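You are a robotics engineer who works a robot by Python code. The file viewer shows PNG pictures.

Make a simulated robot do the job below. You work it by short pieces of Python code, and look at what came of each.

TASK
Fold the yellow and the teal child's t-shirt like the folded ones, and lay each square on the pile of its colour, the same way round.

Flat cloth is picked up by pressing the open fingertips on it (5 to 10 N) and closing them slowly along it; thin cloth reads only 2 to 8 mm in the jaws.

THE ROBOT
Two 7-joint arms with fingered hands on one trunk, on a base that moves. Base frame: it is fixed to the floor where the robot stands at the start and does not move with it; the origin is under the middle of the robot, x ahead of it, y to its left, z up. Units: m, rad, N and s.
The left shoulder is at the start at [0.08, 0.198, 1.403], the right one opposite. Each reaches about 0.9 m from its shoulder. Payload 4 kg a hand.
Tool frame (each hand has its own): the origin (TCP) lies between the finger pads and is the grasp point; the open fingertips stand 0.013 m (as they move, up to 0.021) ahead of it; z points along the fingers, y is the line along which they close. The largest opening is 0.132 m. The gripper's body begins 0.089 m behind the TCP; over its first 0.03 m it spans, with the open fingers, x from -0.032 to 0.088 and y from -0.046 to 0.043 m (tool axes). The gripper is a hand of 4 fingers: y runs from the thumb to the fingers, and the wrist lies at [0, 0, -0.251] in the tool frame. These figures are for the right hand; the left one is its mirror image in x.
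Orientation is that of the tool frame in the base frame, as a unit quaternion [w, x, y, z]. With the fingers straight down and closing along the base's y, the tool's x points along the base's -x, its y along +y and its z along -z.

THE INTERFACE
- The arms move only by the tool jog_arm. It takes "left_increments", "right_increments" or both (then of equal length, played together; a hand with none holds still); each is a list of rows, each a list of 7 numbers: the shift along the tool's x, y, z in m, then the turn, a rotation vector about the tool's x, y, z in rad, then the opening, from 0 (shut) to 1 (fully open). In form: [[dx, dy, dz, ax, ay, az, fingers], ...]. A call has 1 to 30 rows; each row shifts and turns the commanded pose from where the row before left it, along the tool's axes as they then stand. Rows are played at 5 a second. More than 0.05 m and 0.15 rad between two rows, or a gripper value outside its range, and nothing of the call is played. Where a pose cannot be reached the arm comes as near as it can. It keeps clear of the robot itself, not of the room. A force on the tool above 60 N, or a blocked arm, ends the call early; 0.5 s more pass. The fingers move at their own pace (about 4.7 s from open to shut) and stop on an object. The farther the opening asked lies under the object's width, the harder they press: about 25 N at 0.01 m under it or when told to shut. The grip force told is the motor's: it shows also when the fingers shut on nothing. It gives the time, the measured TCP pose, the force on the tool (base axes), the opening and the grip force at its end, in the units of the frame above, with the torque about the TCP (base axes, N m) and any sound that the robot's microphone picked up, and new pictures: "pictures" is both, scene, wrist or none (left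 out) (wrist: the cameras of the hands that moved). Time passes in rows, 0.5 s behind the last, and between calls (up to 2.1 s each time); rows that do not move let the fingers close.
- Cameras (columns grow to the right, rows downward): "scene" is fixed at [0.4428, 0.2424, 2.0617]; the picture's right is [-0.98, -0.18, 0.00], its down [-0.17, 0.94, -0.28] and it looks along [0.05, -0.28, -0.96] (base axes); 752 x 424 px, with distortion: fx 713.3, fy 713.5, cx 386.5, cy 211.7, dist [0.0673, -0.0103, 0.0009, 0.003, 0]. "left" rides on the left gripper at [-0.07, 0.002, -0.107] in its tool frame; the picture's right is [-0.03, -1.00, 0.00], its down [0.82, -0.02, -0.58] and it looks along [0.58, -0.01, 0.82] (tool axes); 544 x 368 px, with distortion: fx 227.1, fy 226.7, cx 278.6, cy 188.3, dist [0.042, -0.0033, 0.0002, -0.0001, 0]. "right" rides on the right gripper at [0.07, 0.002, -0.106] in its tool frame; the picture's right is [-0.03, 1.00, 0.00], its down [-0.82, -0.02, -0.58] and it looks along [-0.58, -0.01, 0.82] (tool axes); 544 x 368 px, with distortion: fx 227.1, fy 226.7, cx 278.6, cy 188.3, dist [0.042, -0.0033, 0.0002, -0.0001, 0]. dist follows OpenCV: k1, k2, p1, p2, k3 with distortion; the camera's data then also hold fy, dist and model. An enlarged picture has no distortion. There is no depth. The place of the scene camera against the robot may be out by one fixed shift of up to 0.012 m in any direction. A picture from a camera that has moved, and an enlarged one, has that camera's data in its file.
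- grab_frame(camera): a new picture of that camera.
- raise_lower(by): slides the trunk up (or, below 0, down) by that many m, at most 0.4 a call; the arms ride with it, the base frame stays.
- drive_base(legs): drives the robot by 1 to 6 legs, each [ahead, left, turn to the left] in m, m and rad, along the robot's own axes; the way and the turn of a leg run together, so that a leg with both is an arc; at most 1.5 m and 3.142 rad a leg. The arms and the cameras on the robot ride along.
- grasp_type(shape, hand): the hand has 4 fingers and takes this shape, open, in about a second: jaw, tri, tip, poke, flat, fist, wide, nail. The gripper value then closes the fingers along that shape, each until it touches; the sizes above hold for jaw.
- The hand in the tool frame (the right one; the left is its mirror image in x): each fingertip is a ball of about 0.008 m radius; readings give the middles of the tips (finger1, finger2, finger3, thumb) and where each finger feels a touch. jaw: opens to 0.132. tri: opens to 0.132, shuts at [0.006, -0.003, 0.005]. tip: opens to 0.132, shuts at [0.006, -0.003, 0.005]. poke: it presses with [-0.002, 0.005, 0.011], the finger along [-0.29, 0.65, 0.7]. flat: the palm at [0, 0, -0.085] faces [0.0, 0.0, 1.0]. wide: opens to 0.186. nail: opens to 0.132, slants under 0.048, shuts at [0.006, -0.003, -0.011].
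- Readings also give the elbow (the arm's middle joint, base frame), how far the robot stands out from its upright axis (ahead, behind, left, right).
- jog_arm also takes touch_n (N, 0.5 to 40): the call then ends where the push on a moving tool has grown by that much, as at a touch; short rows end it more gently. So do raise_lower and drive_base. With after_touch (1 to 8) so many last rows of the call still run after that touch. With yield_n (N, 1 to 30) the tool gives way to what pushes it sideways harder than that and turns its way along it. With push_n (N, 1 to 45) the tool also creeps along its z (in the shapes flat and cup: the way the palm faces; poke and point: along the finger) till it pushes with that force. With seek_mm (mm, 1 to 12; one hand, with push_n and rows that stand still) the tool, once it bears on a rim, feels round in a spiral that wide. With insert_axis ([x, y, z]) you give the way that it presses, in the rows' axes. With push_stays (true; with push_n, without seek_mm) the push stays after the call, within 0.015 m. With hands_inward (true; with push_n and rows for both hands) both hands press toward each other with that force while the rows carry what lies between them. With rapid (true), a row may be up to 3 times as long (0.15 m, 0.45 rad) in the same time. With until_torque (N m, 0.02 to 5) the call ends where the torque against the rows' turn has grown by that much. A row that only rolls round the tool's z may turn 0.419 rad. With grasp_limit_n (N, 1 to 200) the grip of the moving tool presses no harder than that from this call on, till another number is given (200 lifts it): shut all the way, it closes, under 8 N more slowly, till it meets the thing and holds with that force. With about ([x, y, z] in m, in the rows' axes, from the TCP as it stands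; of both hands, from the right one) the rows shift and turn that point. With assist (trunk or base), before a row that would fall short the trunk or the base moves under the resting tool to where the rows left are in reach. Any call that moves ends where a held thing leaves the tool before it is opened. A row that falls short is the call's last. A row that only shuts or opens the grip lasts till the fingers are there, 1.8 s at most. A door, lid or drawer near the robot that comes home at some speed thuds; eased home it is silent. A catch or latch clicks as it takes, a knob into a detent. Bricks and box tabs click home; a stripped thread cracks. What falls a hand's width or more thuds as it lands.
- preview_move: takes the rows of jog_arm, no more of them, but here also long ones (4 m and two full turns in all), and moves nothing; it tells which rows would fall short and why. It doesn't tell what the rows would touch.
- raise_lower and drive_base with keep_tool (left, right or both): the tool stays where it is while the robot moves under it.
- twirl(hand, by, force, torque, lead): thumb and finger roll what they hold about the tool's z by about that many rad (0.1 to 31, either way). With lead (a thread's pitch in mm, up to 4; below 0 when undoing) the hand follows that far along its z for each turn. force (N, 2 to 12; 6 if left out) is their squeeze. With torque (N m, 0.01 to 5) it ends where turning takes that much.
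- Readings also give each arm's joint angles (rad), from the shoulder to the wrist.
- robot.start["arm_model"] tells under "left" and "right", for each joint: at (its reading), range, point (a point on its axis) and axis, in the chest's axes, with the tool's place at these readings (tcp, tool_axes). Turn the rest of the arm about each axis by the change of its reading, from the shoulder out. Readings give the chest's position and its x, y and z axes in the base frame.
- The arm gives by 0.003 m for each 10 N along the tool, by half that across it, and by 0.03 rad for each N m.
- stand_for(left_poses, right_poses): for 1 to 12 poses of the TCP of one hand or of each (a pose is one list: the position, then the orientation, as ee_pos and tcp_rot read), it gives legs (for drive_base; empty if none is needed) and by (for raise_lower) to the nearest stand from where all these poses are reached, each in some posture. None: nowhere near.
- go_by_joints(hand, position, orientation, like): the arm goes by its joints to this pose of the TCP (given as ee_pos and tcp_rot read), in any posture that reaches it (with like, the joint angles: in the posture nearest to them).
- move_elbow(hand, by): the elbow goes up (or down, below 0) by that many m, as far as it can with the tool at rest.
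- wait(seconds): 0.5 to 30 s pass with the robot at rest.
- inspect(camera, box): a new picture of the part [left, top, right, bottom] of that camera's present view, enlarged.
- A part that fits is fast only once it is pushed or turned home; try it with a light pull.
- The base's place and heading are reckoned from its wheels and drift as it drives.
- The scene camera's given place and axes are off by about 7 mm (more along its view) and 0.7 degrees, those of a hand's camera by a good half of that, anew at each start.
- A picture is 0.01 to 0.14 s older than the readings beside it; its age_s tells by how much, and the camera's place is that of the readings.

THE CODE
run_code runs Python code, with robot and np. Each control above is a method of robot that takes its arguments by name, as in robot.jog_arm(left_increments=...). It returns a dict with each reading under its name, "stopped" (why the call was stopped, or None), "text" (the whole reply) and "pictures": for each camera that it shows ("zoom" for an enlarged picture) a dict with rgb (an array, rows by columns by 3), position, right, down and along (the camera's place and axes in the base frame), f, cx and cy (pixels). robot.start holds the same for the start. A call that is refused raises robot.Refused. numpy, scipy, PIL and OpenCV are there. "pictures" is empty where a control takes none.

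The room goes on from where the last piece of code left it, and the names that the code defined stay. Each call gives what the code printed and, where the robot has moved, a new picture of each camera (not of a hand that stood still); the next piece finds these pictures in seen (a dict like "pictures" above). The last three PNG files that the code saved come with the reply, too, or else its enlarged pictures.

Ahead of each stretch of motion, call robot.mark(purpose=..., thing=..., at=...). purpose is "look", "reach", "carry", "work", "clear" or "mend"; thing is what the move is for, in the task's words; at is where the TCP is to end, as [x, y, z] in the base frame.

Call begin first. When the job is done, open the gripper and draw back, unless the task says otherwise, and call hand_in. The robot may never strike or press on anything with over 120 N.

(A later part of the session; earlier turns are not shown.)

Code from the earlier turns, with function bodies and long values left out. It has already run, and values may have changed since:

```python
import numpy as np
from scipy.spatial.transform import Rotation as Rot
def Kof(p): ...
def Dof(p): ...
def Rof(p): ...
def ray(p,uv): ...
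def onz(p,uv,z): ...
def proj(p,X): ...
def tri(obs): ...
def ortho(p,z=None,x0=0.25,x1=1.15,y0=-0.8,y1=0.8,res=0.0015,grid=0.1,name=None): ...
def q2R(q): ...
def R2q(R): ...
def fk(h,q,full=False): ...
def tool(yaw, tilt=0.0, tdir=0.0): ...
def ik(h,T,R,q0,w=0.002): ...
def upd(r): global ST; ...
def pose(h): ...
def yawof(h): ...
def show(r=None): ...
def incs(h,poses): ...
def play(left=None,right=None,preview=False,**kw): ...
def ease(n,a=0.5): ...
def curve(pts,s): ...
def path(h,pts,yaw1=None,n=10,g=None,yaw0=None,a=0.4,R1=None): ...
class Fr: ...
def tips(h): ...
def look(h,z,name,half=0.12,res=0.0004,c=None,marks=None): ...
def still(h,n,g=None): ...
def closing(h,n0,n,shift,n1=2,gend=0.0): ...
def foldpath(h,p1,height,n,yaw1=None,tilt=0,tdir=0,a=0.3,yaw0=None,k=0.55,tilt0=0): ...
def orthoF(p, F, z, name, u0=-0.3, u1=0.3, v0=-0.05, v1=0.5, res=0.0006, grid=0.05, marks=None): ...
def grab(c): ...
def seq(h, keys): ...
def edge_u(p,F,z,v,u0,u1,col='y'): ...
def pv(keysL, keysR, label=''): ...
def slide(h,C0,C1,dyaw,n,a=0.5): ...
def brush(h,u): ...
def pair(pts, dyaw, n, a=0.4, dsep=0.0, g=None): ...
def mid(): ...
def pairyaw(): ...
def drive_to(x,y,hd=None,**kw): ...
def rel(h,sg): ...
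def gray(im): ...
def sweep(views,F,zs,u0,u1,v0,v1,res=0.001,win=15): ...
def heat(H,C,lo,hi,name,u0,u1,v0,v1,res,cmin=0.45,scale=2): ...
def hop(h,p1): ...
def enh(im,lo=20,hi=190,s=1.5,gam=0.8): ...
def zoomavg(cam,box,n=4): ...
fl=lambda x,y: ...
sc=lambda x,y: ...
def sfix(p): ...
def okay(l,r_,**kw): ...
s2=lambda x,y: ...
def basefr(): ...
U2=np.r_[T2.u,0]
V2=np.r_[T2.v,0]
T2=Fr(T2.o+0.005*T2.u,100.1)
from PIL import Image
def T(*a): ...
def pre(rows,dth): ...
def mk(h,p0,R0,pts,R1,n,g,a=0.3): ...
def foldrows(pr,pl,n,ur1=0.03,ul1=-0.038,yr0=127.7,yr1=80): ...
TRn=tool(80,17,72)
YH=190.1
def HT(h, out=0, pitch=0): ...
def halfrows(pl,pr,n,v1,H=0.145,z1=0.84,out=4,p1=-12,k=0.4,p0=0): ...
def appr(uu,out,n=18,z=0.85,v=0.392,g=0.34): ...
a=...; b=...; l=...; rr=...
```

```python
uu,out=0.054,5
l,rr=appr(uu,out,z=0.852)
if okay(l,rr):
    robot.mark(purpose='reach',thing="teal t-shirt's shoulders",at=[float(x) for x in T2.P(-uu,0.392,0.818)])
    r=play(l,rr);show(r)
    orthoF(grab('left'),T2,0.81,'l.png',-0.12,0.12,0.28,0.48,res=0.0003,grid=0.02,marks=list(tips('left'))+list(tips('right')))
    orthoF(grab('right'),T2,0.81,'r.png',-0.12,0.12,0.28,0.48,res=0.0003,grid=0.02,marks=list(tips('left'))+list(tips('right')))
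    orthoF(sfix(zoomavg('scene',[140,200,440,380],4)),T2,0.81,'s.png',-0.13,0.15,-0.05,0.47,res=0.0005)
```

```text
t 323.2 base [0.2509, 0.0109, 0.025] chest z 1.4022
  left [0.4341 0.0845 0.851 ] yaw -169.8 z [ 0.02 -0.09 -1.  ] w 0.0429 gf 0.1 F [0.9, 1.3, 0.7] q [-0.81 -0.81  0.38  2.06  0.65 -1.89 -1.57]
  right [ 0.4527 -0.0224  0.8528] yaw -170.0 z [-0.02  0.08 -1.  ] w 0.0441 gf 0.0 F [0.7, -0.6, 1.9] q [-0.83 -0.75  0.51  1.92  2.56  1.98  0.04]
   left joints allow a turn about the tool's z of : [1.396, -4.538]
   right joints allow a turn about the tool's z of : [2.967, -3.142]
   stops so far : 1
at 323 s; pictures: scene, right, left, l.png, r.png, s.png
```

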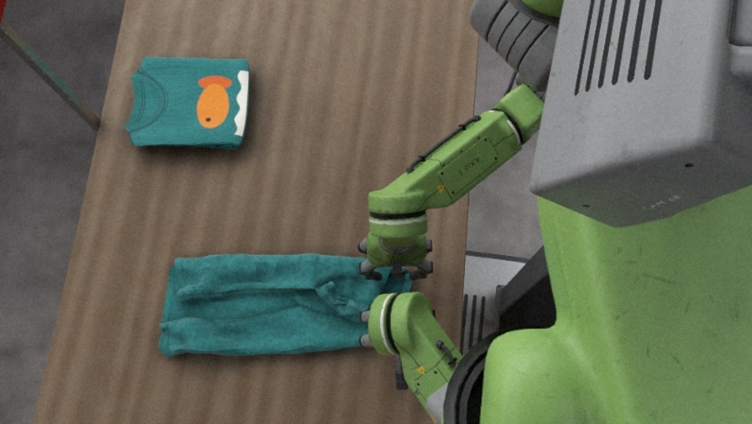

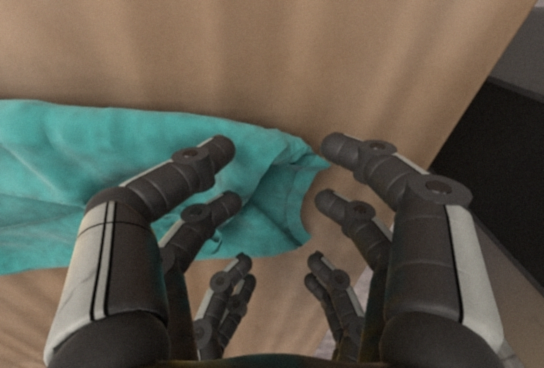

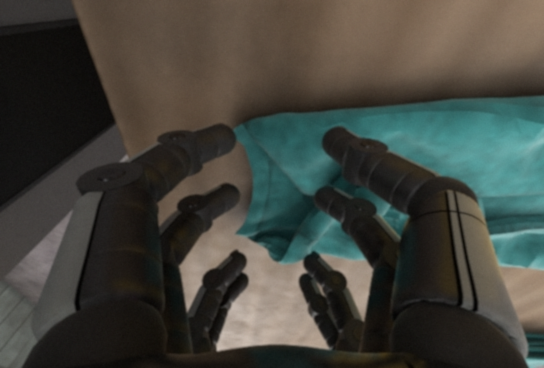

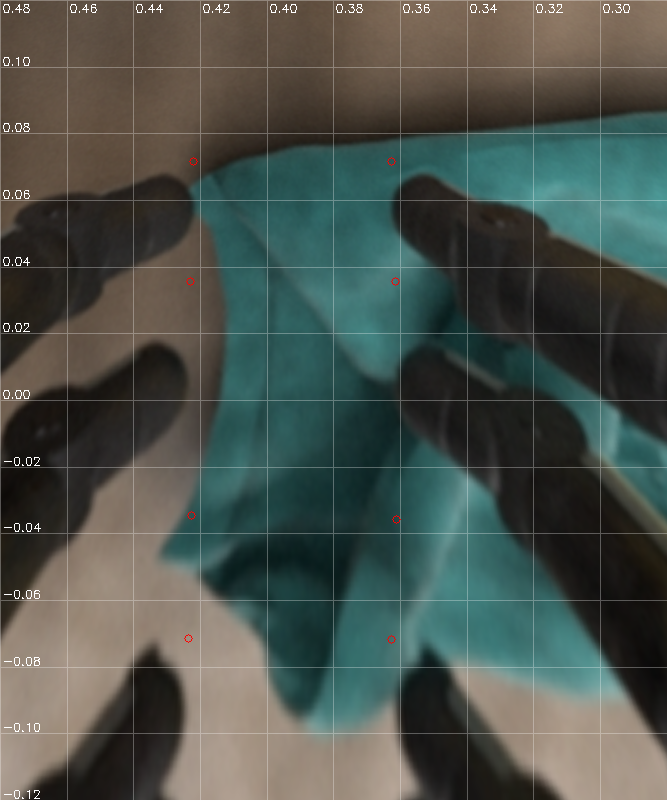

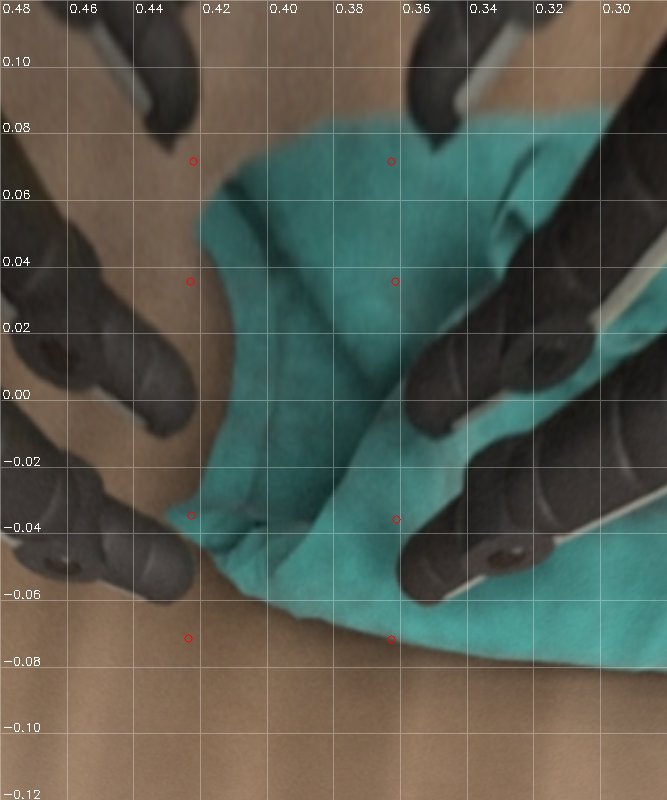

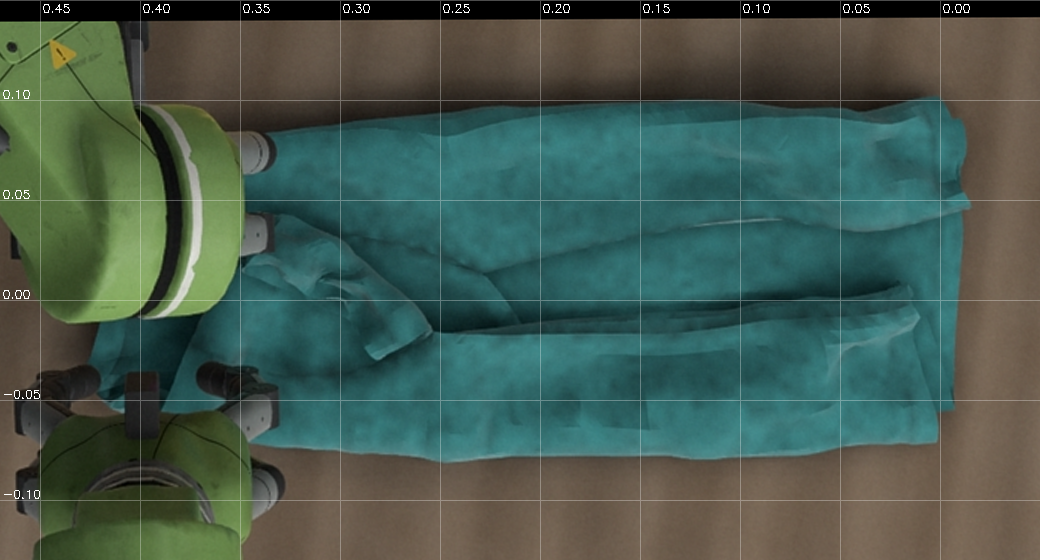

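```python
l=path('left',[T2.P(0.057,0.393,0.82)],n=5,R1=HT('left',5))
rr=path('right',[T2.P(-0.051,0.393,0.82)],n=5,R1=HT('right',5))
if okay(l,rr):
    r=play(l,rr);show(r)
    if not r['stopped']:
        r=play(closing('left',6,9,-0.014*V2),closing('right',6,9,-0.014*V2),push_n=7.5);show(r)
        Image.fromarray(np.hstack([enh(zoomavg('left',[150,70,410,300],3)['rgb'],0,170,1.3,1.0),enh(zoomavg('right',[150,70,410,300],3)['rgb'],0,200,1.3,1.0)])).save('a.png')
        orthoF(sfix(zoomavg('scene',[140,200,440,380],4)),T2,0.81,'s.png',-0.13,0.15,-0.05,0.47,res=0.0005)
```

```text
t 324.7 base [0.2509, 0.0109, 0.025] chest z 1.4023
  left [0.4329 0.0871 0.8203] yaw -169.9 z [ 0.02 -0.08 -1.  ] w 0.0429 gf 0.1 F [0.7, -1.3, 1.6] q [-0.81 -0.77  0.32  1.99  0.6  -1.78 -1.62]
  right [ 0.451  -0.0187  0.8205] yaw -169.9 z [-0.02  0.08 -1.  ] w 0.0441 gf 0.1 F [0.7, -0.7, 0.7] q [-0.85 -0.7   0.44  1.85  2.62  1.85  0.11]
   left joints allow a turn about the tool's z of : [1.396, -4.712]
   right joints allow a turn about the tool's z of : [2.793, -3.142]
   stops so far : 1
t 328.4 base [0.2509, 0.0109, 0.025] chest z 1.4023
  left [0.4466 0.0881 0.8127] yaw -169.8 z [ 0.02 -0.08 -1.  ] w 0.0086 gf 24.6 F [-0.6, 0.2, 7.3] q [-0.74 -0.74  0.32  1.95  0.6  -1.77 -1.71]
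  right [ 0.4652 -0.0156  0.8136] yaw -170.0 z [-0.01  0.09 -1.  ] w 0.0074 gf 24.9 F [-3.1, -0.8, 8.2] q [-0.81 -0.66  0.44  1.8   2.62  1.85  0.07]
   left_mean force : [-0.96, 0.2, 7.22]
   right_mean force : [-2.73, -1.04, 7.01]
   left joints allow a turn about the tool's z of : [1.222, -4.712]
   right joints allow a turn about the tool's z of : [2.967, -3.142]
   stops so far : 1
at 328 s; pictures: scene, right, left, a.png, s.png
```

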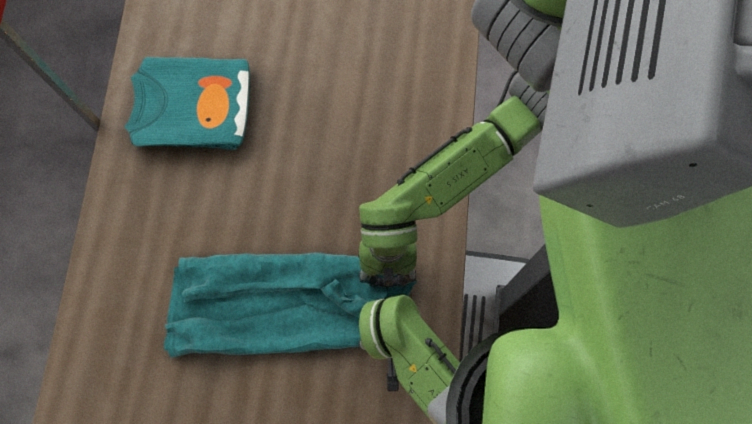

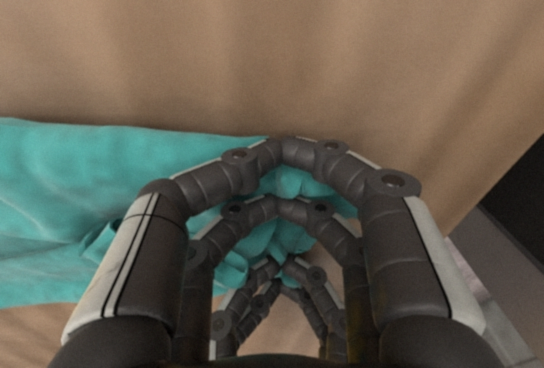

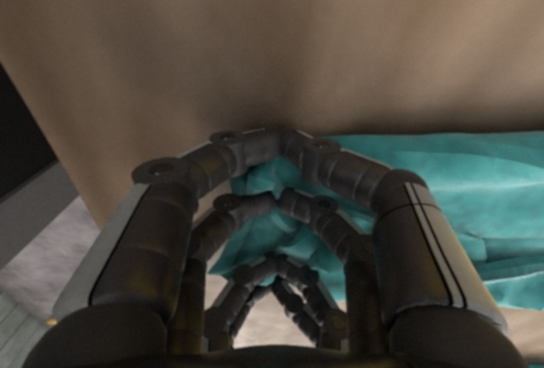

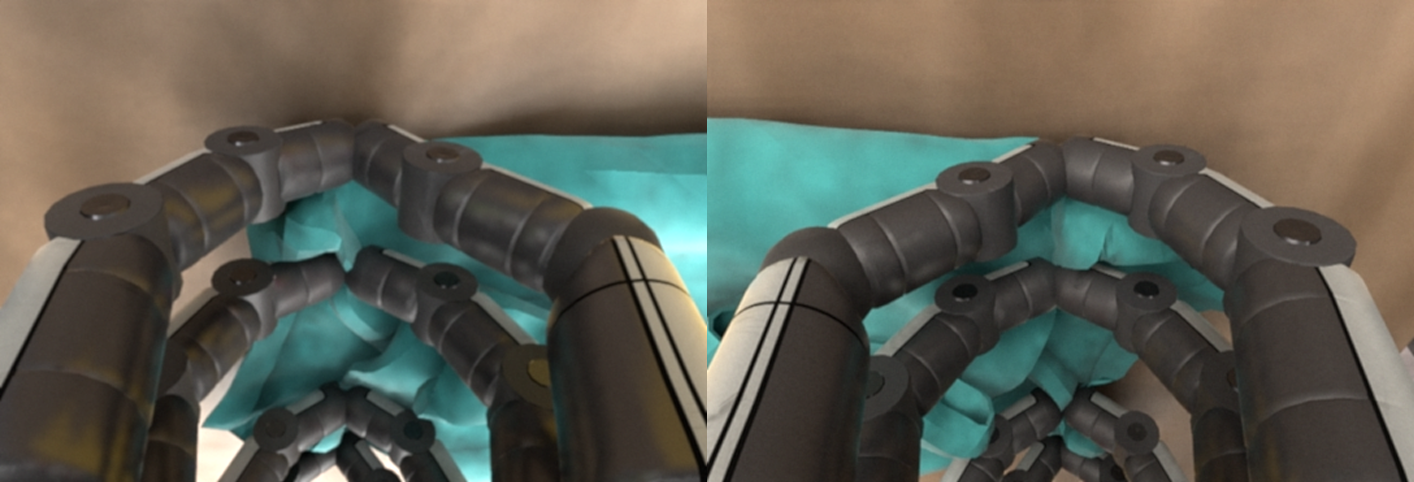

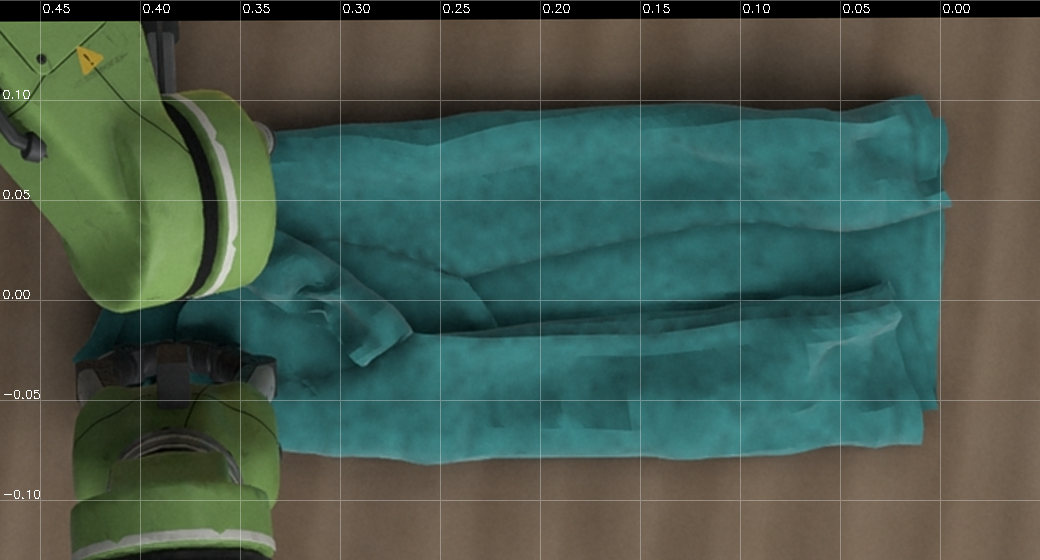

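```python
Image.fromarray(enh(zoomavg('left',[215,145,345,300],8)['rgb'],0,150,2.0,0.85)).save('a.png')
Image.fromarray(enh(zoomavg('right',[215,145,345,300],8)['rgb'],0,190,2.0,0.85)).save('b.png')
Image.fromarray(enh(zoomavg('scene',[335,235,435,345],8)['rgb'],0,150,1.8,0.9)).save('c.png')
print(np.round([np.r_[T2.inv(t),t[2]] for t in list(tips('left'))+list(tips('right'))],4))
print([x for x in r['text'].split('\n') if 'touch' in x])
```

```text
[[ 0.0736  0.3824  0.8093]
 [ 0.038   0.3876  0.812 ]
 [ 0.038   0.3728  0.8121]
 [ 0.0735  0.3744  0.8088]
 [-0.0674  0.3861  0.8104]
 [-0.0319  0.3837  0.8128]
 [-0.0316  0.3731  0.8135]
 [-0.0678  0.376   0.8111]]
[]
at 328 s; pictures: a.png, b.png, c.png
```

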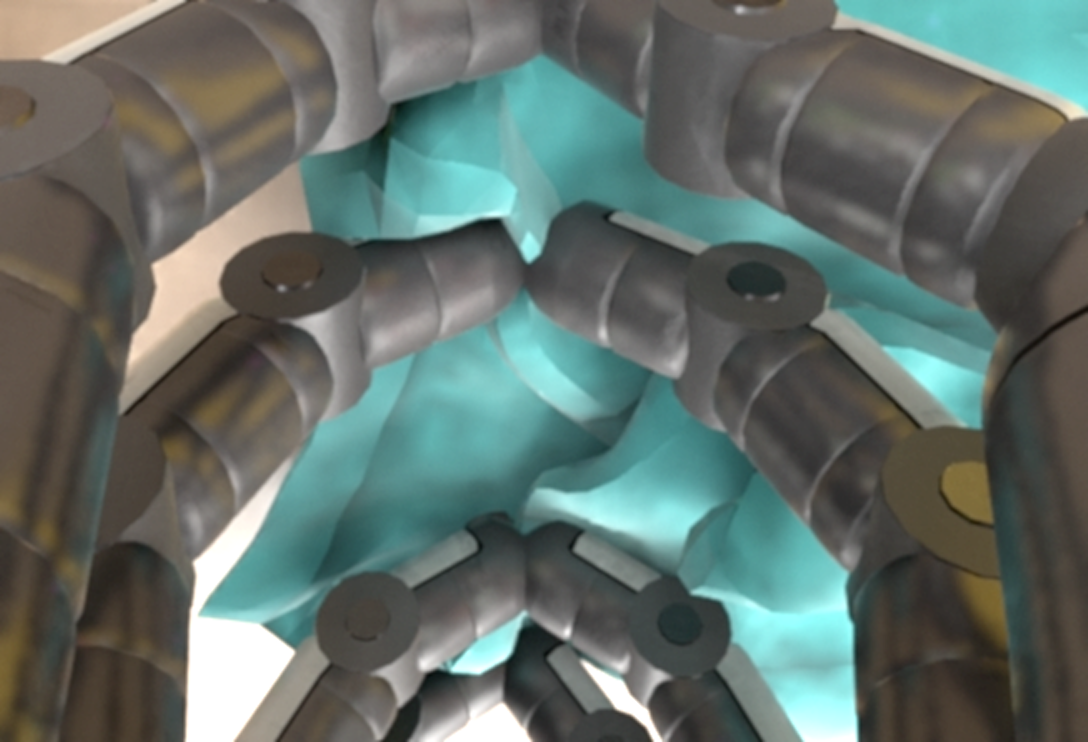

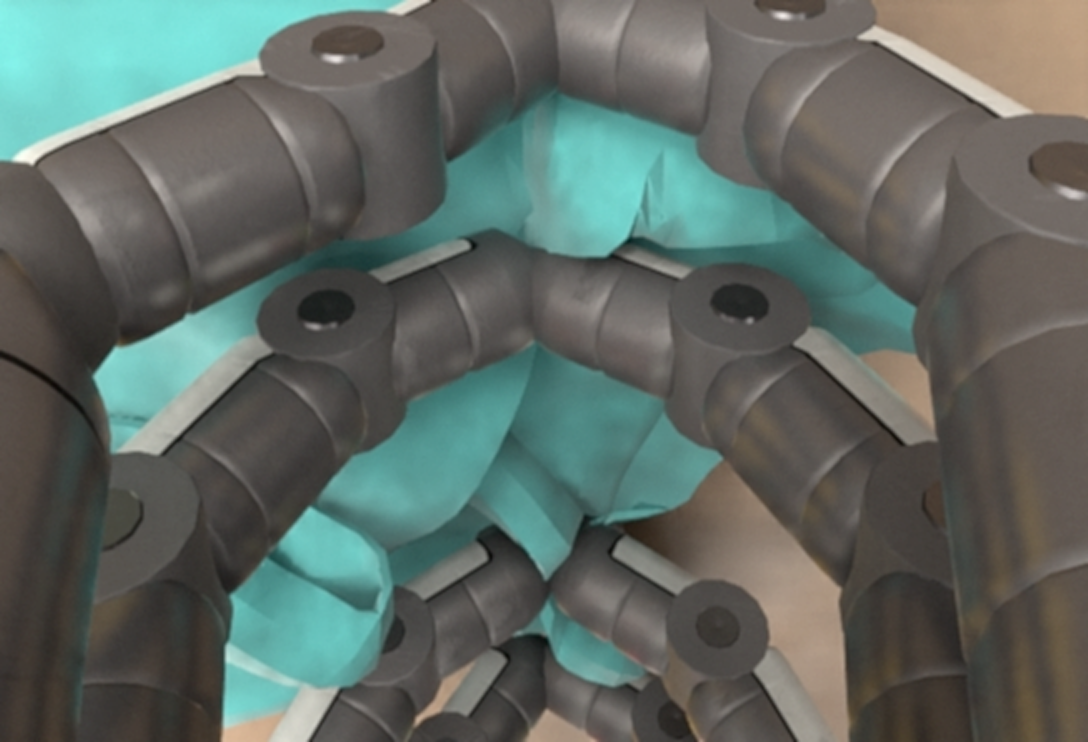

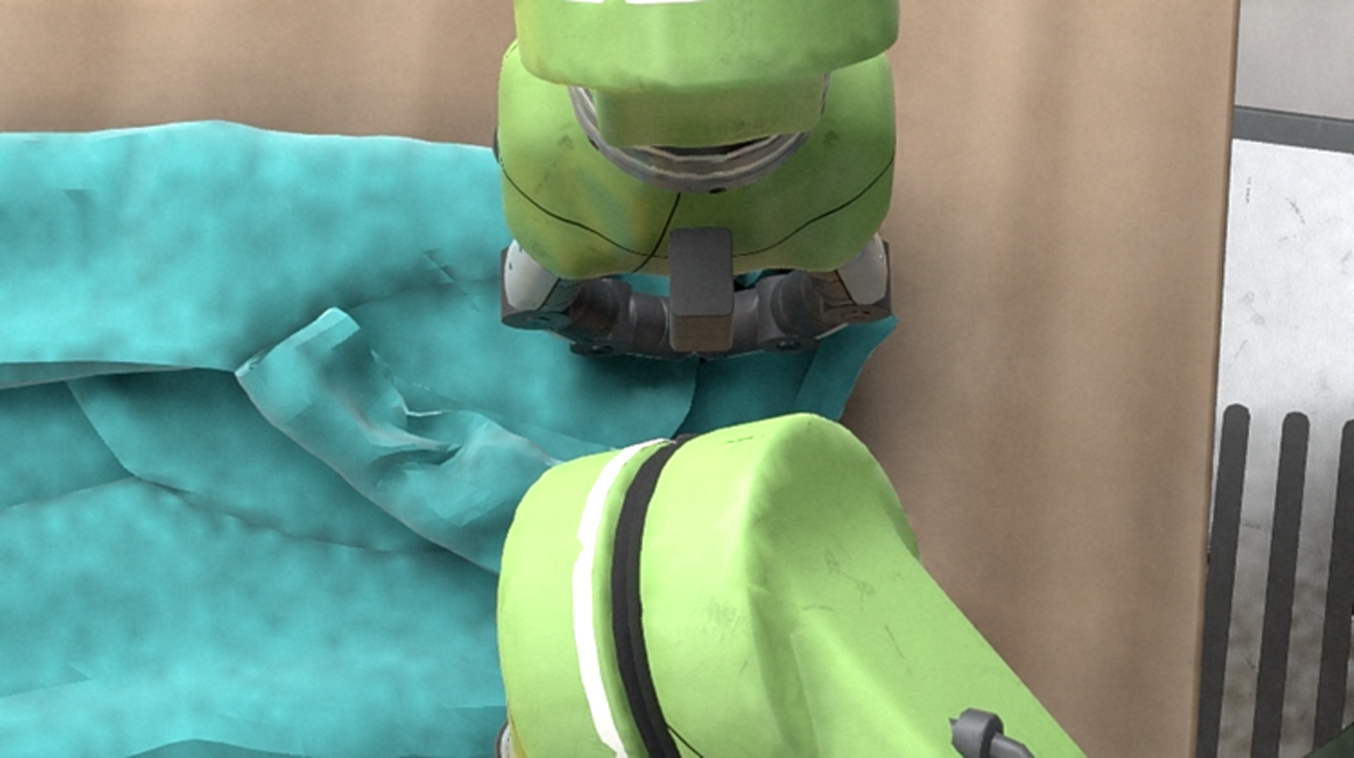

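```python
robot.mark(purpose='mend',thing="pinch the teal t-shirt's shoulders anew",at=[float(x) for x in T2.P(-0.054,0.387,0.818)])
l=seq('left',[(3,T2.P(0.058,0.381,0.819),HT('left',4),(0.15,)),(4,T2.P(0.064,0.387,0.842),HT('left',0),(0.3,))])
rr=seq('right',[(3,T2.P(-0.051,0.381,0.819),HT('right',4),(0.15,)),(4,T2.P(-0.054,0.387,0.842),HT('right',0),(0.3,))])
if okay(l,rr):
    r=play(l,rr);show(r)
    M=list(tips('left'))+list(tips('right'))
    orthoF(zoomavg('left',[150,70,410,300],3),T2,0.81,'l.png',-0.1,0.1,0.3,0.46,res=0.00025,grid=0.02,marks=M)
    orthoF(zoomavg('right',[150,70,410,300],3),T2,0.81,'r.png',-0.1,0.1,0.3,0.46,res=0.00025,grid=0.02,marks=M)
```

```text
t 330.2 base [0.2509, 0.0109, 0.025] chest z 1.4022
  left [0.4385 0.0955 0.8406] yaw -169.8 z [-0. -0. -1.] w 0.0398 gf 0.0 F [0.1, 0.4, 1.9] q [-0.82 -0.78  0.4   2.    0.65 -1.98 -1.52]
  right [ 0.4581 -0.0218  0.8399] yaw -169.7 z [ 0.  0. -1.] w 0.0382 gf 0.1 F [0.2, 0.4, -0.2] q [-0.9  -0.7   0.51  1.84  2.47  2.02  0.07]
   left joints allow a turn about the tool's z of : [1.396, -4.538]
   right joints allow a turn about the tool's z of : [2.967, -3.142]
   stops so far : 1
at 330 s; pictures: scene, right, left, l.png, r.png
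```

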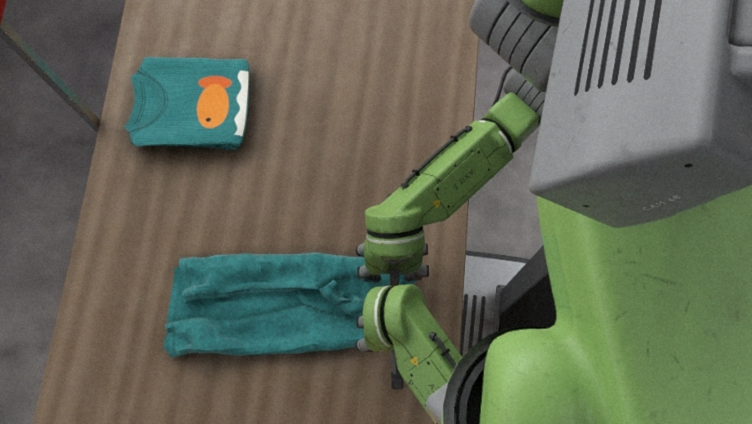

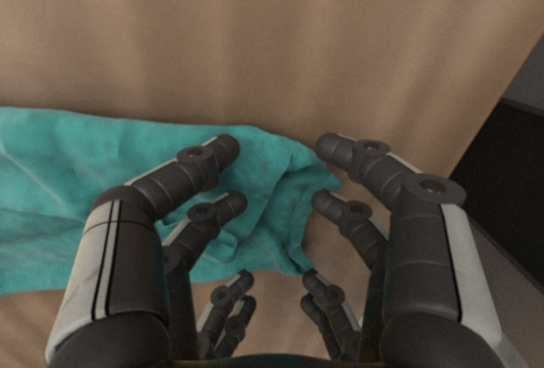

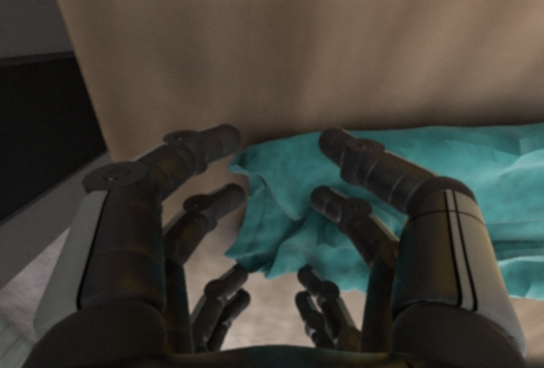

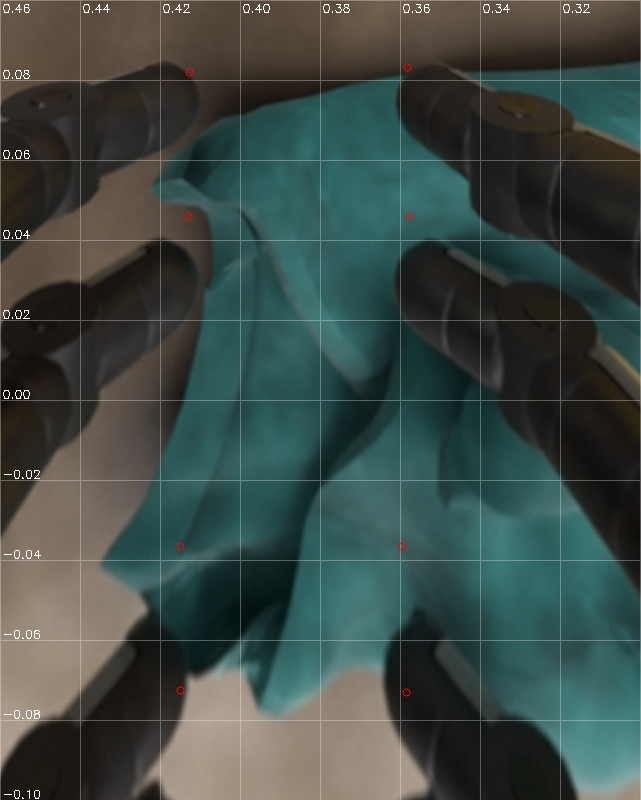

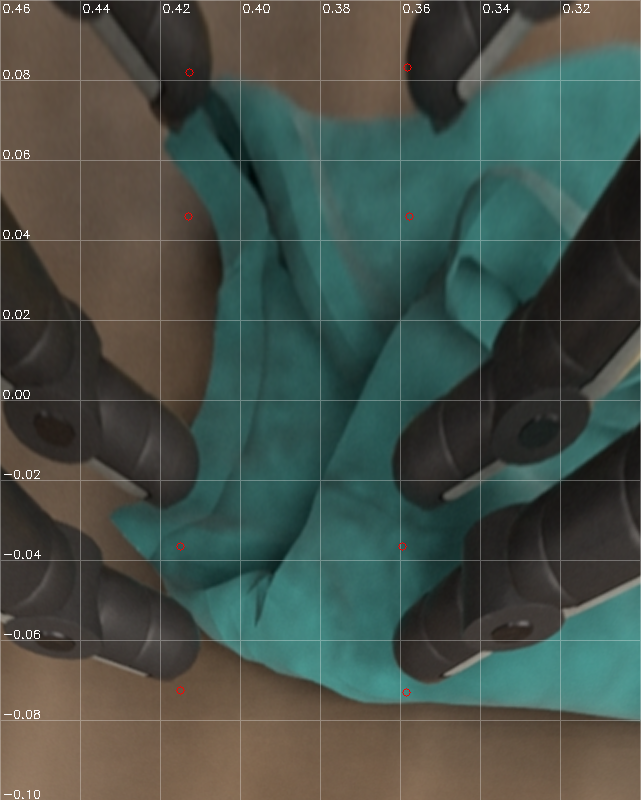

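```python
l=path('left',[T2.P(0.063,0.383,0.818)],n=4,R1=HT('left',-1))
rr=path('right',[T2.P(-0.055,0.385,0.818)],n=4,R1=HT('right',-1))
if okay(l,rr):
    r=play(l,rr);show(r)
    if not r['stopped']:
        r=play(closing('left',6,9,-0.008*V2),closing('right',6,9,-0.008*V2),push_n=8);show(r)
        print(np.round([np.r_[T2.inv(t),t[2]] for t in list(tips('left'))+list(tips('right'))],4))
        Image.fromarray(enh(zoomavg('left',[190,110,370,300],6)['rgb'],0,150,2.0,0.85)).save('a.png')
        Image.fromarray(enh(zoomavg('right',[190,110,370,300],6)['rgb'],0,190,2.0,0.85)).save('b.png')
        orthoF(sfix(zoomavg('scene',[140,200,440,380],4)),T2,0.81,'s.png',-0.13,0.15,-0.05,0.47,res=0.0005)
```

```text
t 331.5 base [0.2509, 0.0109, 0.025] chest z 1.4023
  left [0.4402 0.0947 0.8183] yaw -170.1 z [-0.01  0.02 -1.  ] w 0.0402 gf 0.0 F [0.9, 1.9, 3.4] q [-0.83 -0.73  0.37  1.92  0.61 -1.93 -1.53]
  right [ 0.4607 -0.0208  0.8183] yaw -170.1 z [ 0.01 -0.02 -1.  ] w 0.0386 gf 0.1 F [-0.2, 0.0, 3.5] q [-0.92 -0.65  0.47  1.78  2.48  1.97  0.12]
   left joints allow a turn about the tool's z of : [1.396, -4.538]
   right joints allow a turn about the tool's z of : [2.793, -3.142]
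   stops so far : 1
t 338.0 base [0.2509, 0.0109, 0.025] chest z 1.4022
  left [0.4482 0.095  0.8146] yaw -170.2 z [-0.    0.02 -1.  ] w 0.0 gf 24.9 F [-0.1, 0.1, 6.0] q [-0.79 -0.71  0.37  1.91  0.61 -1.92 -1.58]
  right [ 0.4673 -0.0199  0.8149] yaw -170.1 z [ 0.   -0.02 -1.  ] w 0.0074 gf 25.0 F [-1.2, -0.6, 7.1] q [-0.88 -0.63  0.47  1.76  2.48  1.96  0.1 ]
   left_mean force : [0.0, 0.51, 7.87]
   right_mean force : [-0.64, -1.19, 7.82]
   left joints allow a turn about the tool's z of : [1.396, -4.538]
   right joints allow a turn about the tool's z of : [2.793, -3.142]
   stops so far : 1
[[ 0.0805  0.3803  0.8084]
 [ 0.0445  0.3845  0.8103]
 [ 0.0447  0.3672  0.8113]
 [ 0.0803  0.3718  0.8097]
 [-0.073   0.381   0.8131]
 [-0.0359  0.3872  0.811 ]
 [-0.0369  0.3707  0.8111]
 [-0.072   0.3707  0.8124]]
at 338 s; pictures: scene, right, left, a.png, b.png, s.png
```

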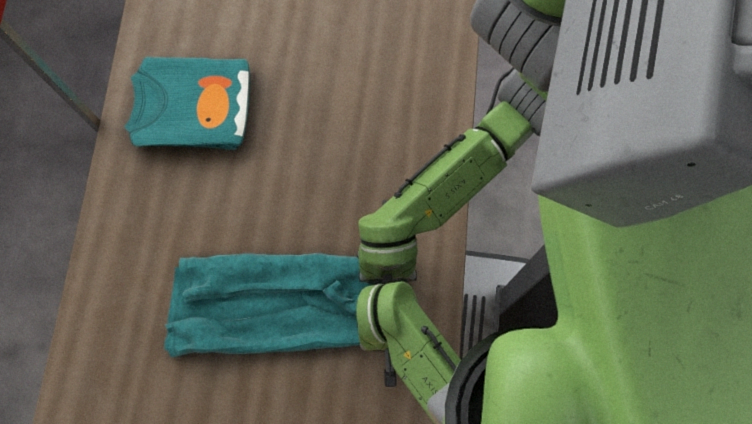

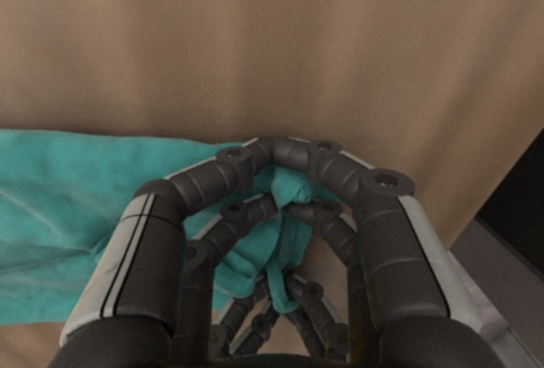

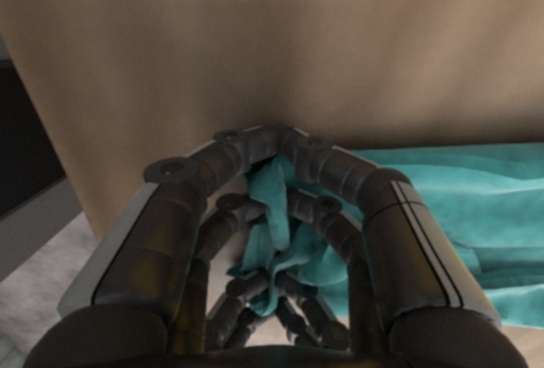

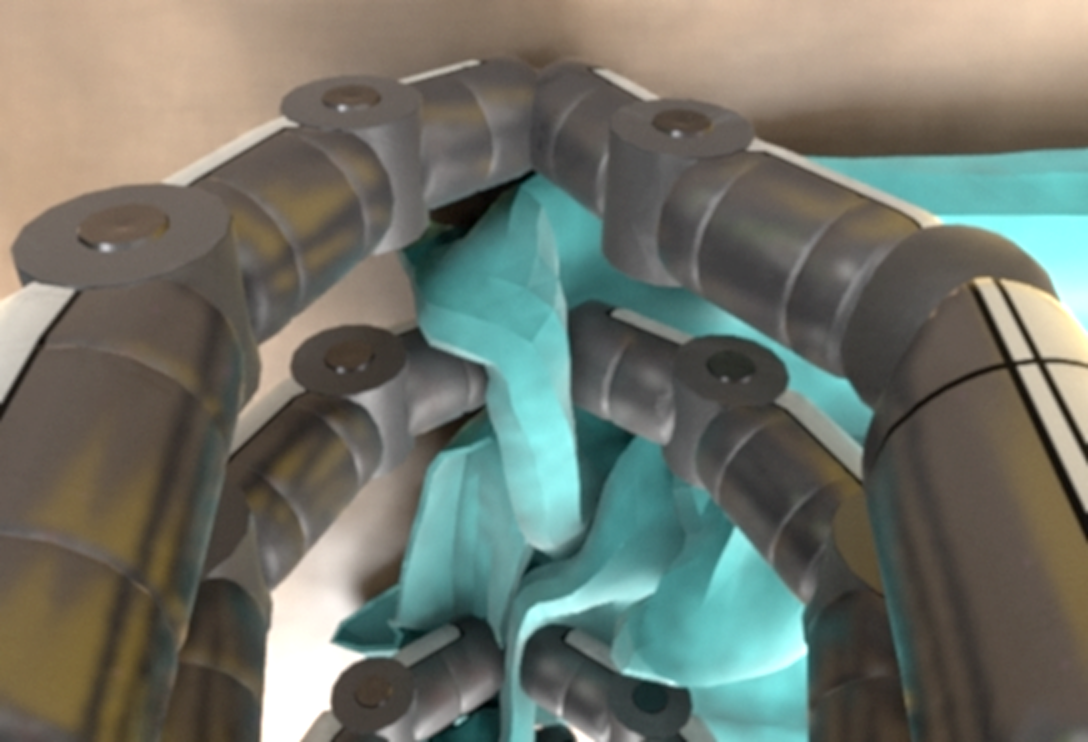

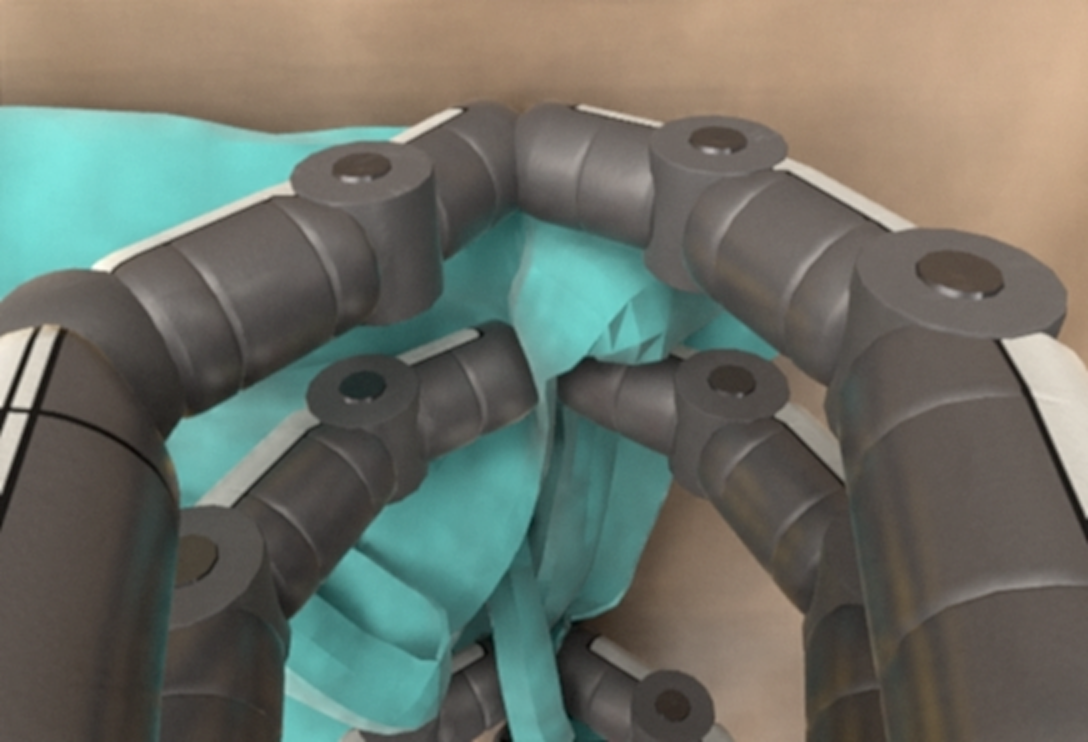

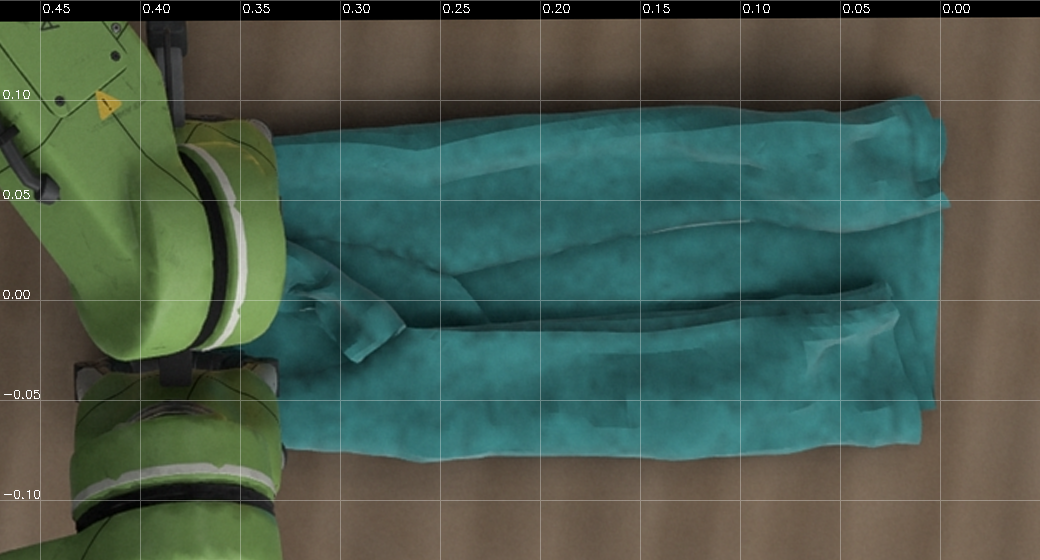

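```python
pl,pr=pose('left')[0],pose('right')[0]
def halfrows2(pl,pr,n,v1,H=0.145,z1=0.842,p1=-12,k=0.4,sp=0.003):
    o={}
    for h,p,sg in(('left',pl,1),('right',pr,-1)):
        a=T2.inv(p);o[h]=[]
        for t in ease(n,0.3):
            f=k*(0.5-0.5*np.cos(np.pi*t))+(1-k)*t
            o[h].append((T2.P(a[0]+sg*sp*min(1,3*t)-0.004*t,a[1]+(v1-a[1])*f,p[2]+(z1-p[2])*f+(H-0.5*(z1-p[2]))*np.sin(np.pi*t)),HT(h,-1+2*min(1,3*t),p1*t),0))
    return o['left'],o['right']
HL,HR=halfrows2(pl,pr,24,0.05)
if okay(HL,HR):
    robot.mark(purpose='work',thing="fold the teal t-shirt in half, collar onto hem",at=[float(x) for x in HR[-1][0]])
    r=play(HL[:12],HR[:12]);show(r)
    Image.fromarray(enh(zoomavg('left',[100,0,450,330],3)['rgb'],0,170,1.6,0.9)).save('a.png')
    Image.fromarray(enh(zoomavg('right',[100,0,450,330],3)['rgb'],0,200,1.6,0.9)).save('b.png')
    Image.fromarray(enh(zoomavg('scene',[140,200,440,380],3)['rgb'],0,150,1.4,0.9)).save('c.png')
```

```text
STOPPED: stopped in row 3 (right hand): the held thing left the tool; the commanded pose is now the measured one
t 338.9 base [0.2509, 0.0109, 0.025] chest z 1.4022
  left [0.4686 0.1    0.852 ] yaw -169.8 z [-0.03  0.01 -1.  ] w 0.0 gf 25.2 F [-0.2, 0.9, 0.4] q [-0.67 -0.72  0.46  1.95  0.74 -2.12 -1.59]
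  right [ 0.4888 -0.0178  0.8519] yaw -169.7 z [-0.02 -0.01 -1.  ] w 0.0004 gf 0.1 F [0.0, -0.9, 0.9] q [-0.79 -0.64  0.57  1.77  2.4   2.15 -0.11]
   left joints allow a turn about the tool's z of : [1.396, -4.712]
   right joints allow a turn about the tool's z of : [3.142, -2.967]
   stops so far : 1
   stopped in row 3 (right hand) : the held thing left the tool; the commanded pose is now the measured one
at 339 s; pictures: scene, right, left, a.png, b.png, c.png
```

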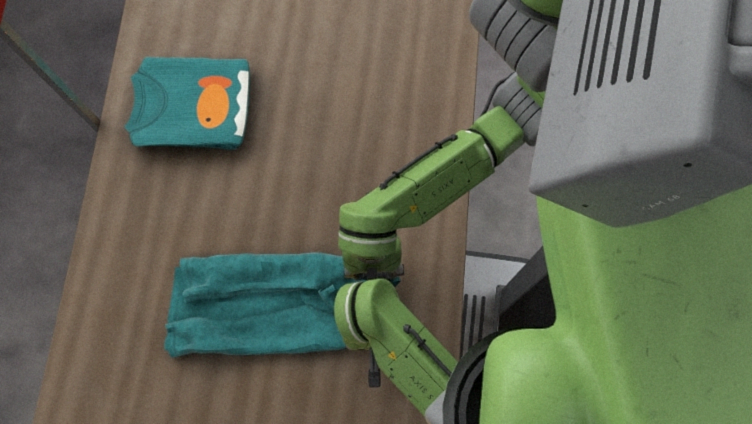

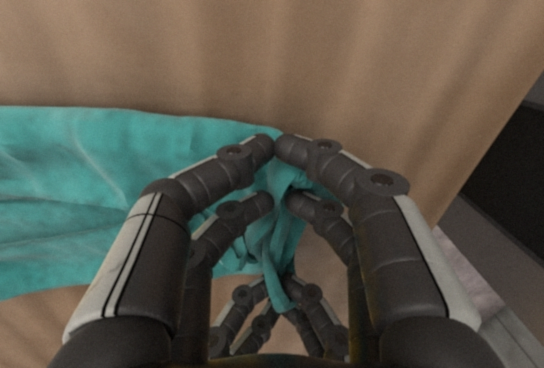

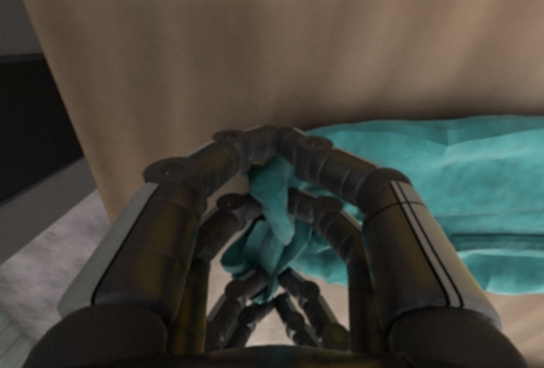

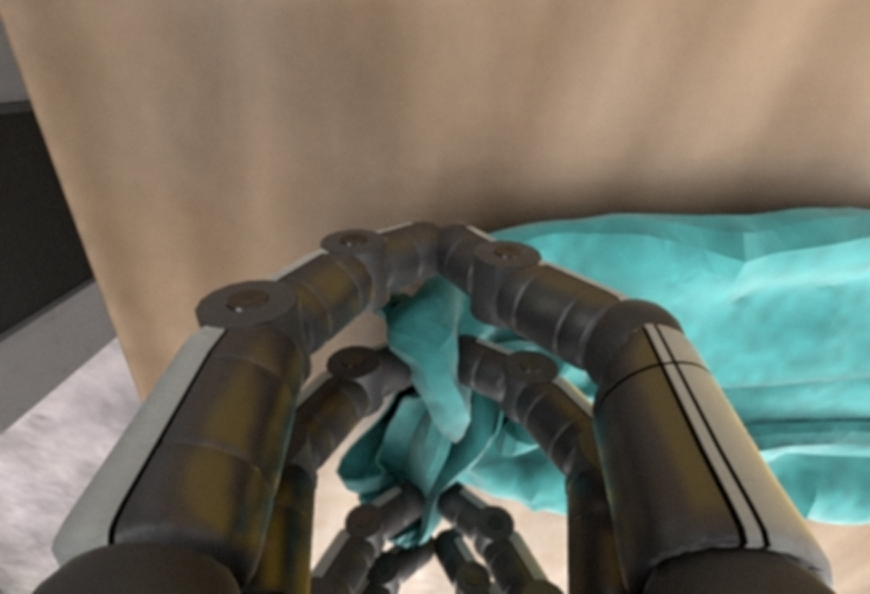

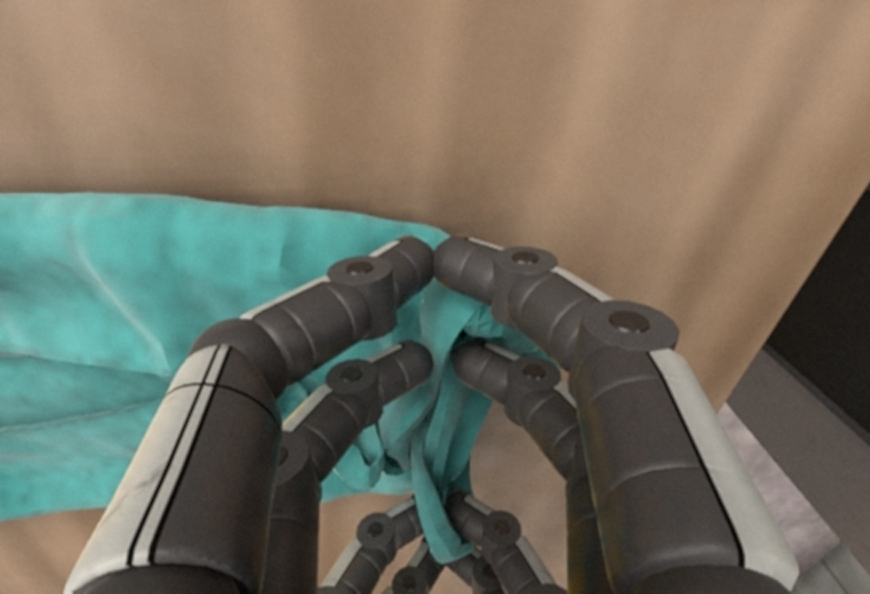

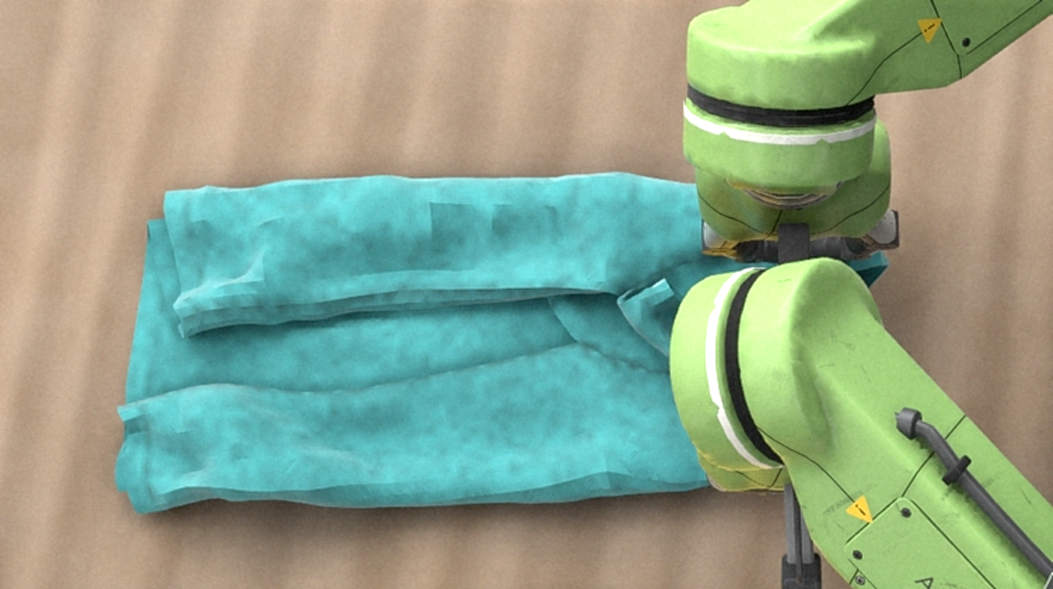

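```python
print(np.round([np.r_[T2.inv(t),t[2]] for t in list(tips('left'))+list(tips('right'))],4))
Image.fromarray(enh(zoomavg('left',[215,200,325,320],8)['rgb'],0,150,2.0,0.8)).save('a.png')
Image.fromarray(enh(zoomavg('right',[220,130,340,260],8)['rgb'],0,190,2.0,0.85)).save('b.png')
Image.fromarray(enh(zoomavg('right',[220,220,340,330],8)['rgb'],0,190,2.0,0.85)).save('c.png')
```

```text
[[ 0.0818  0.3597  0.8459]
 [ 0.0457  0.3635  0.848 ]
 [ 0.0461  0.3462  0.8485]
 [ 0.0817  0.3511  0.8469]
 [-0.0736  0.3618  0.8473]
 [-0.0376  0.3667  0.8469]
 [-0.0379  0.3453  0.8461]
 [-0.0748  0.3472  0.8454]]
at 339 s; pictures: a.png, b.png, c.png
```

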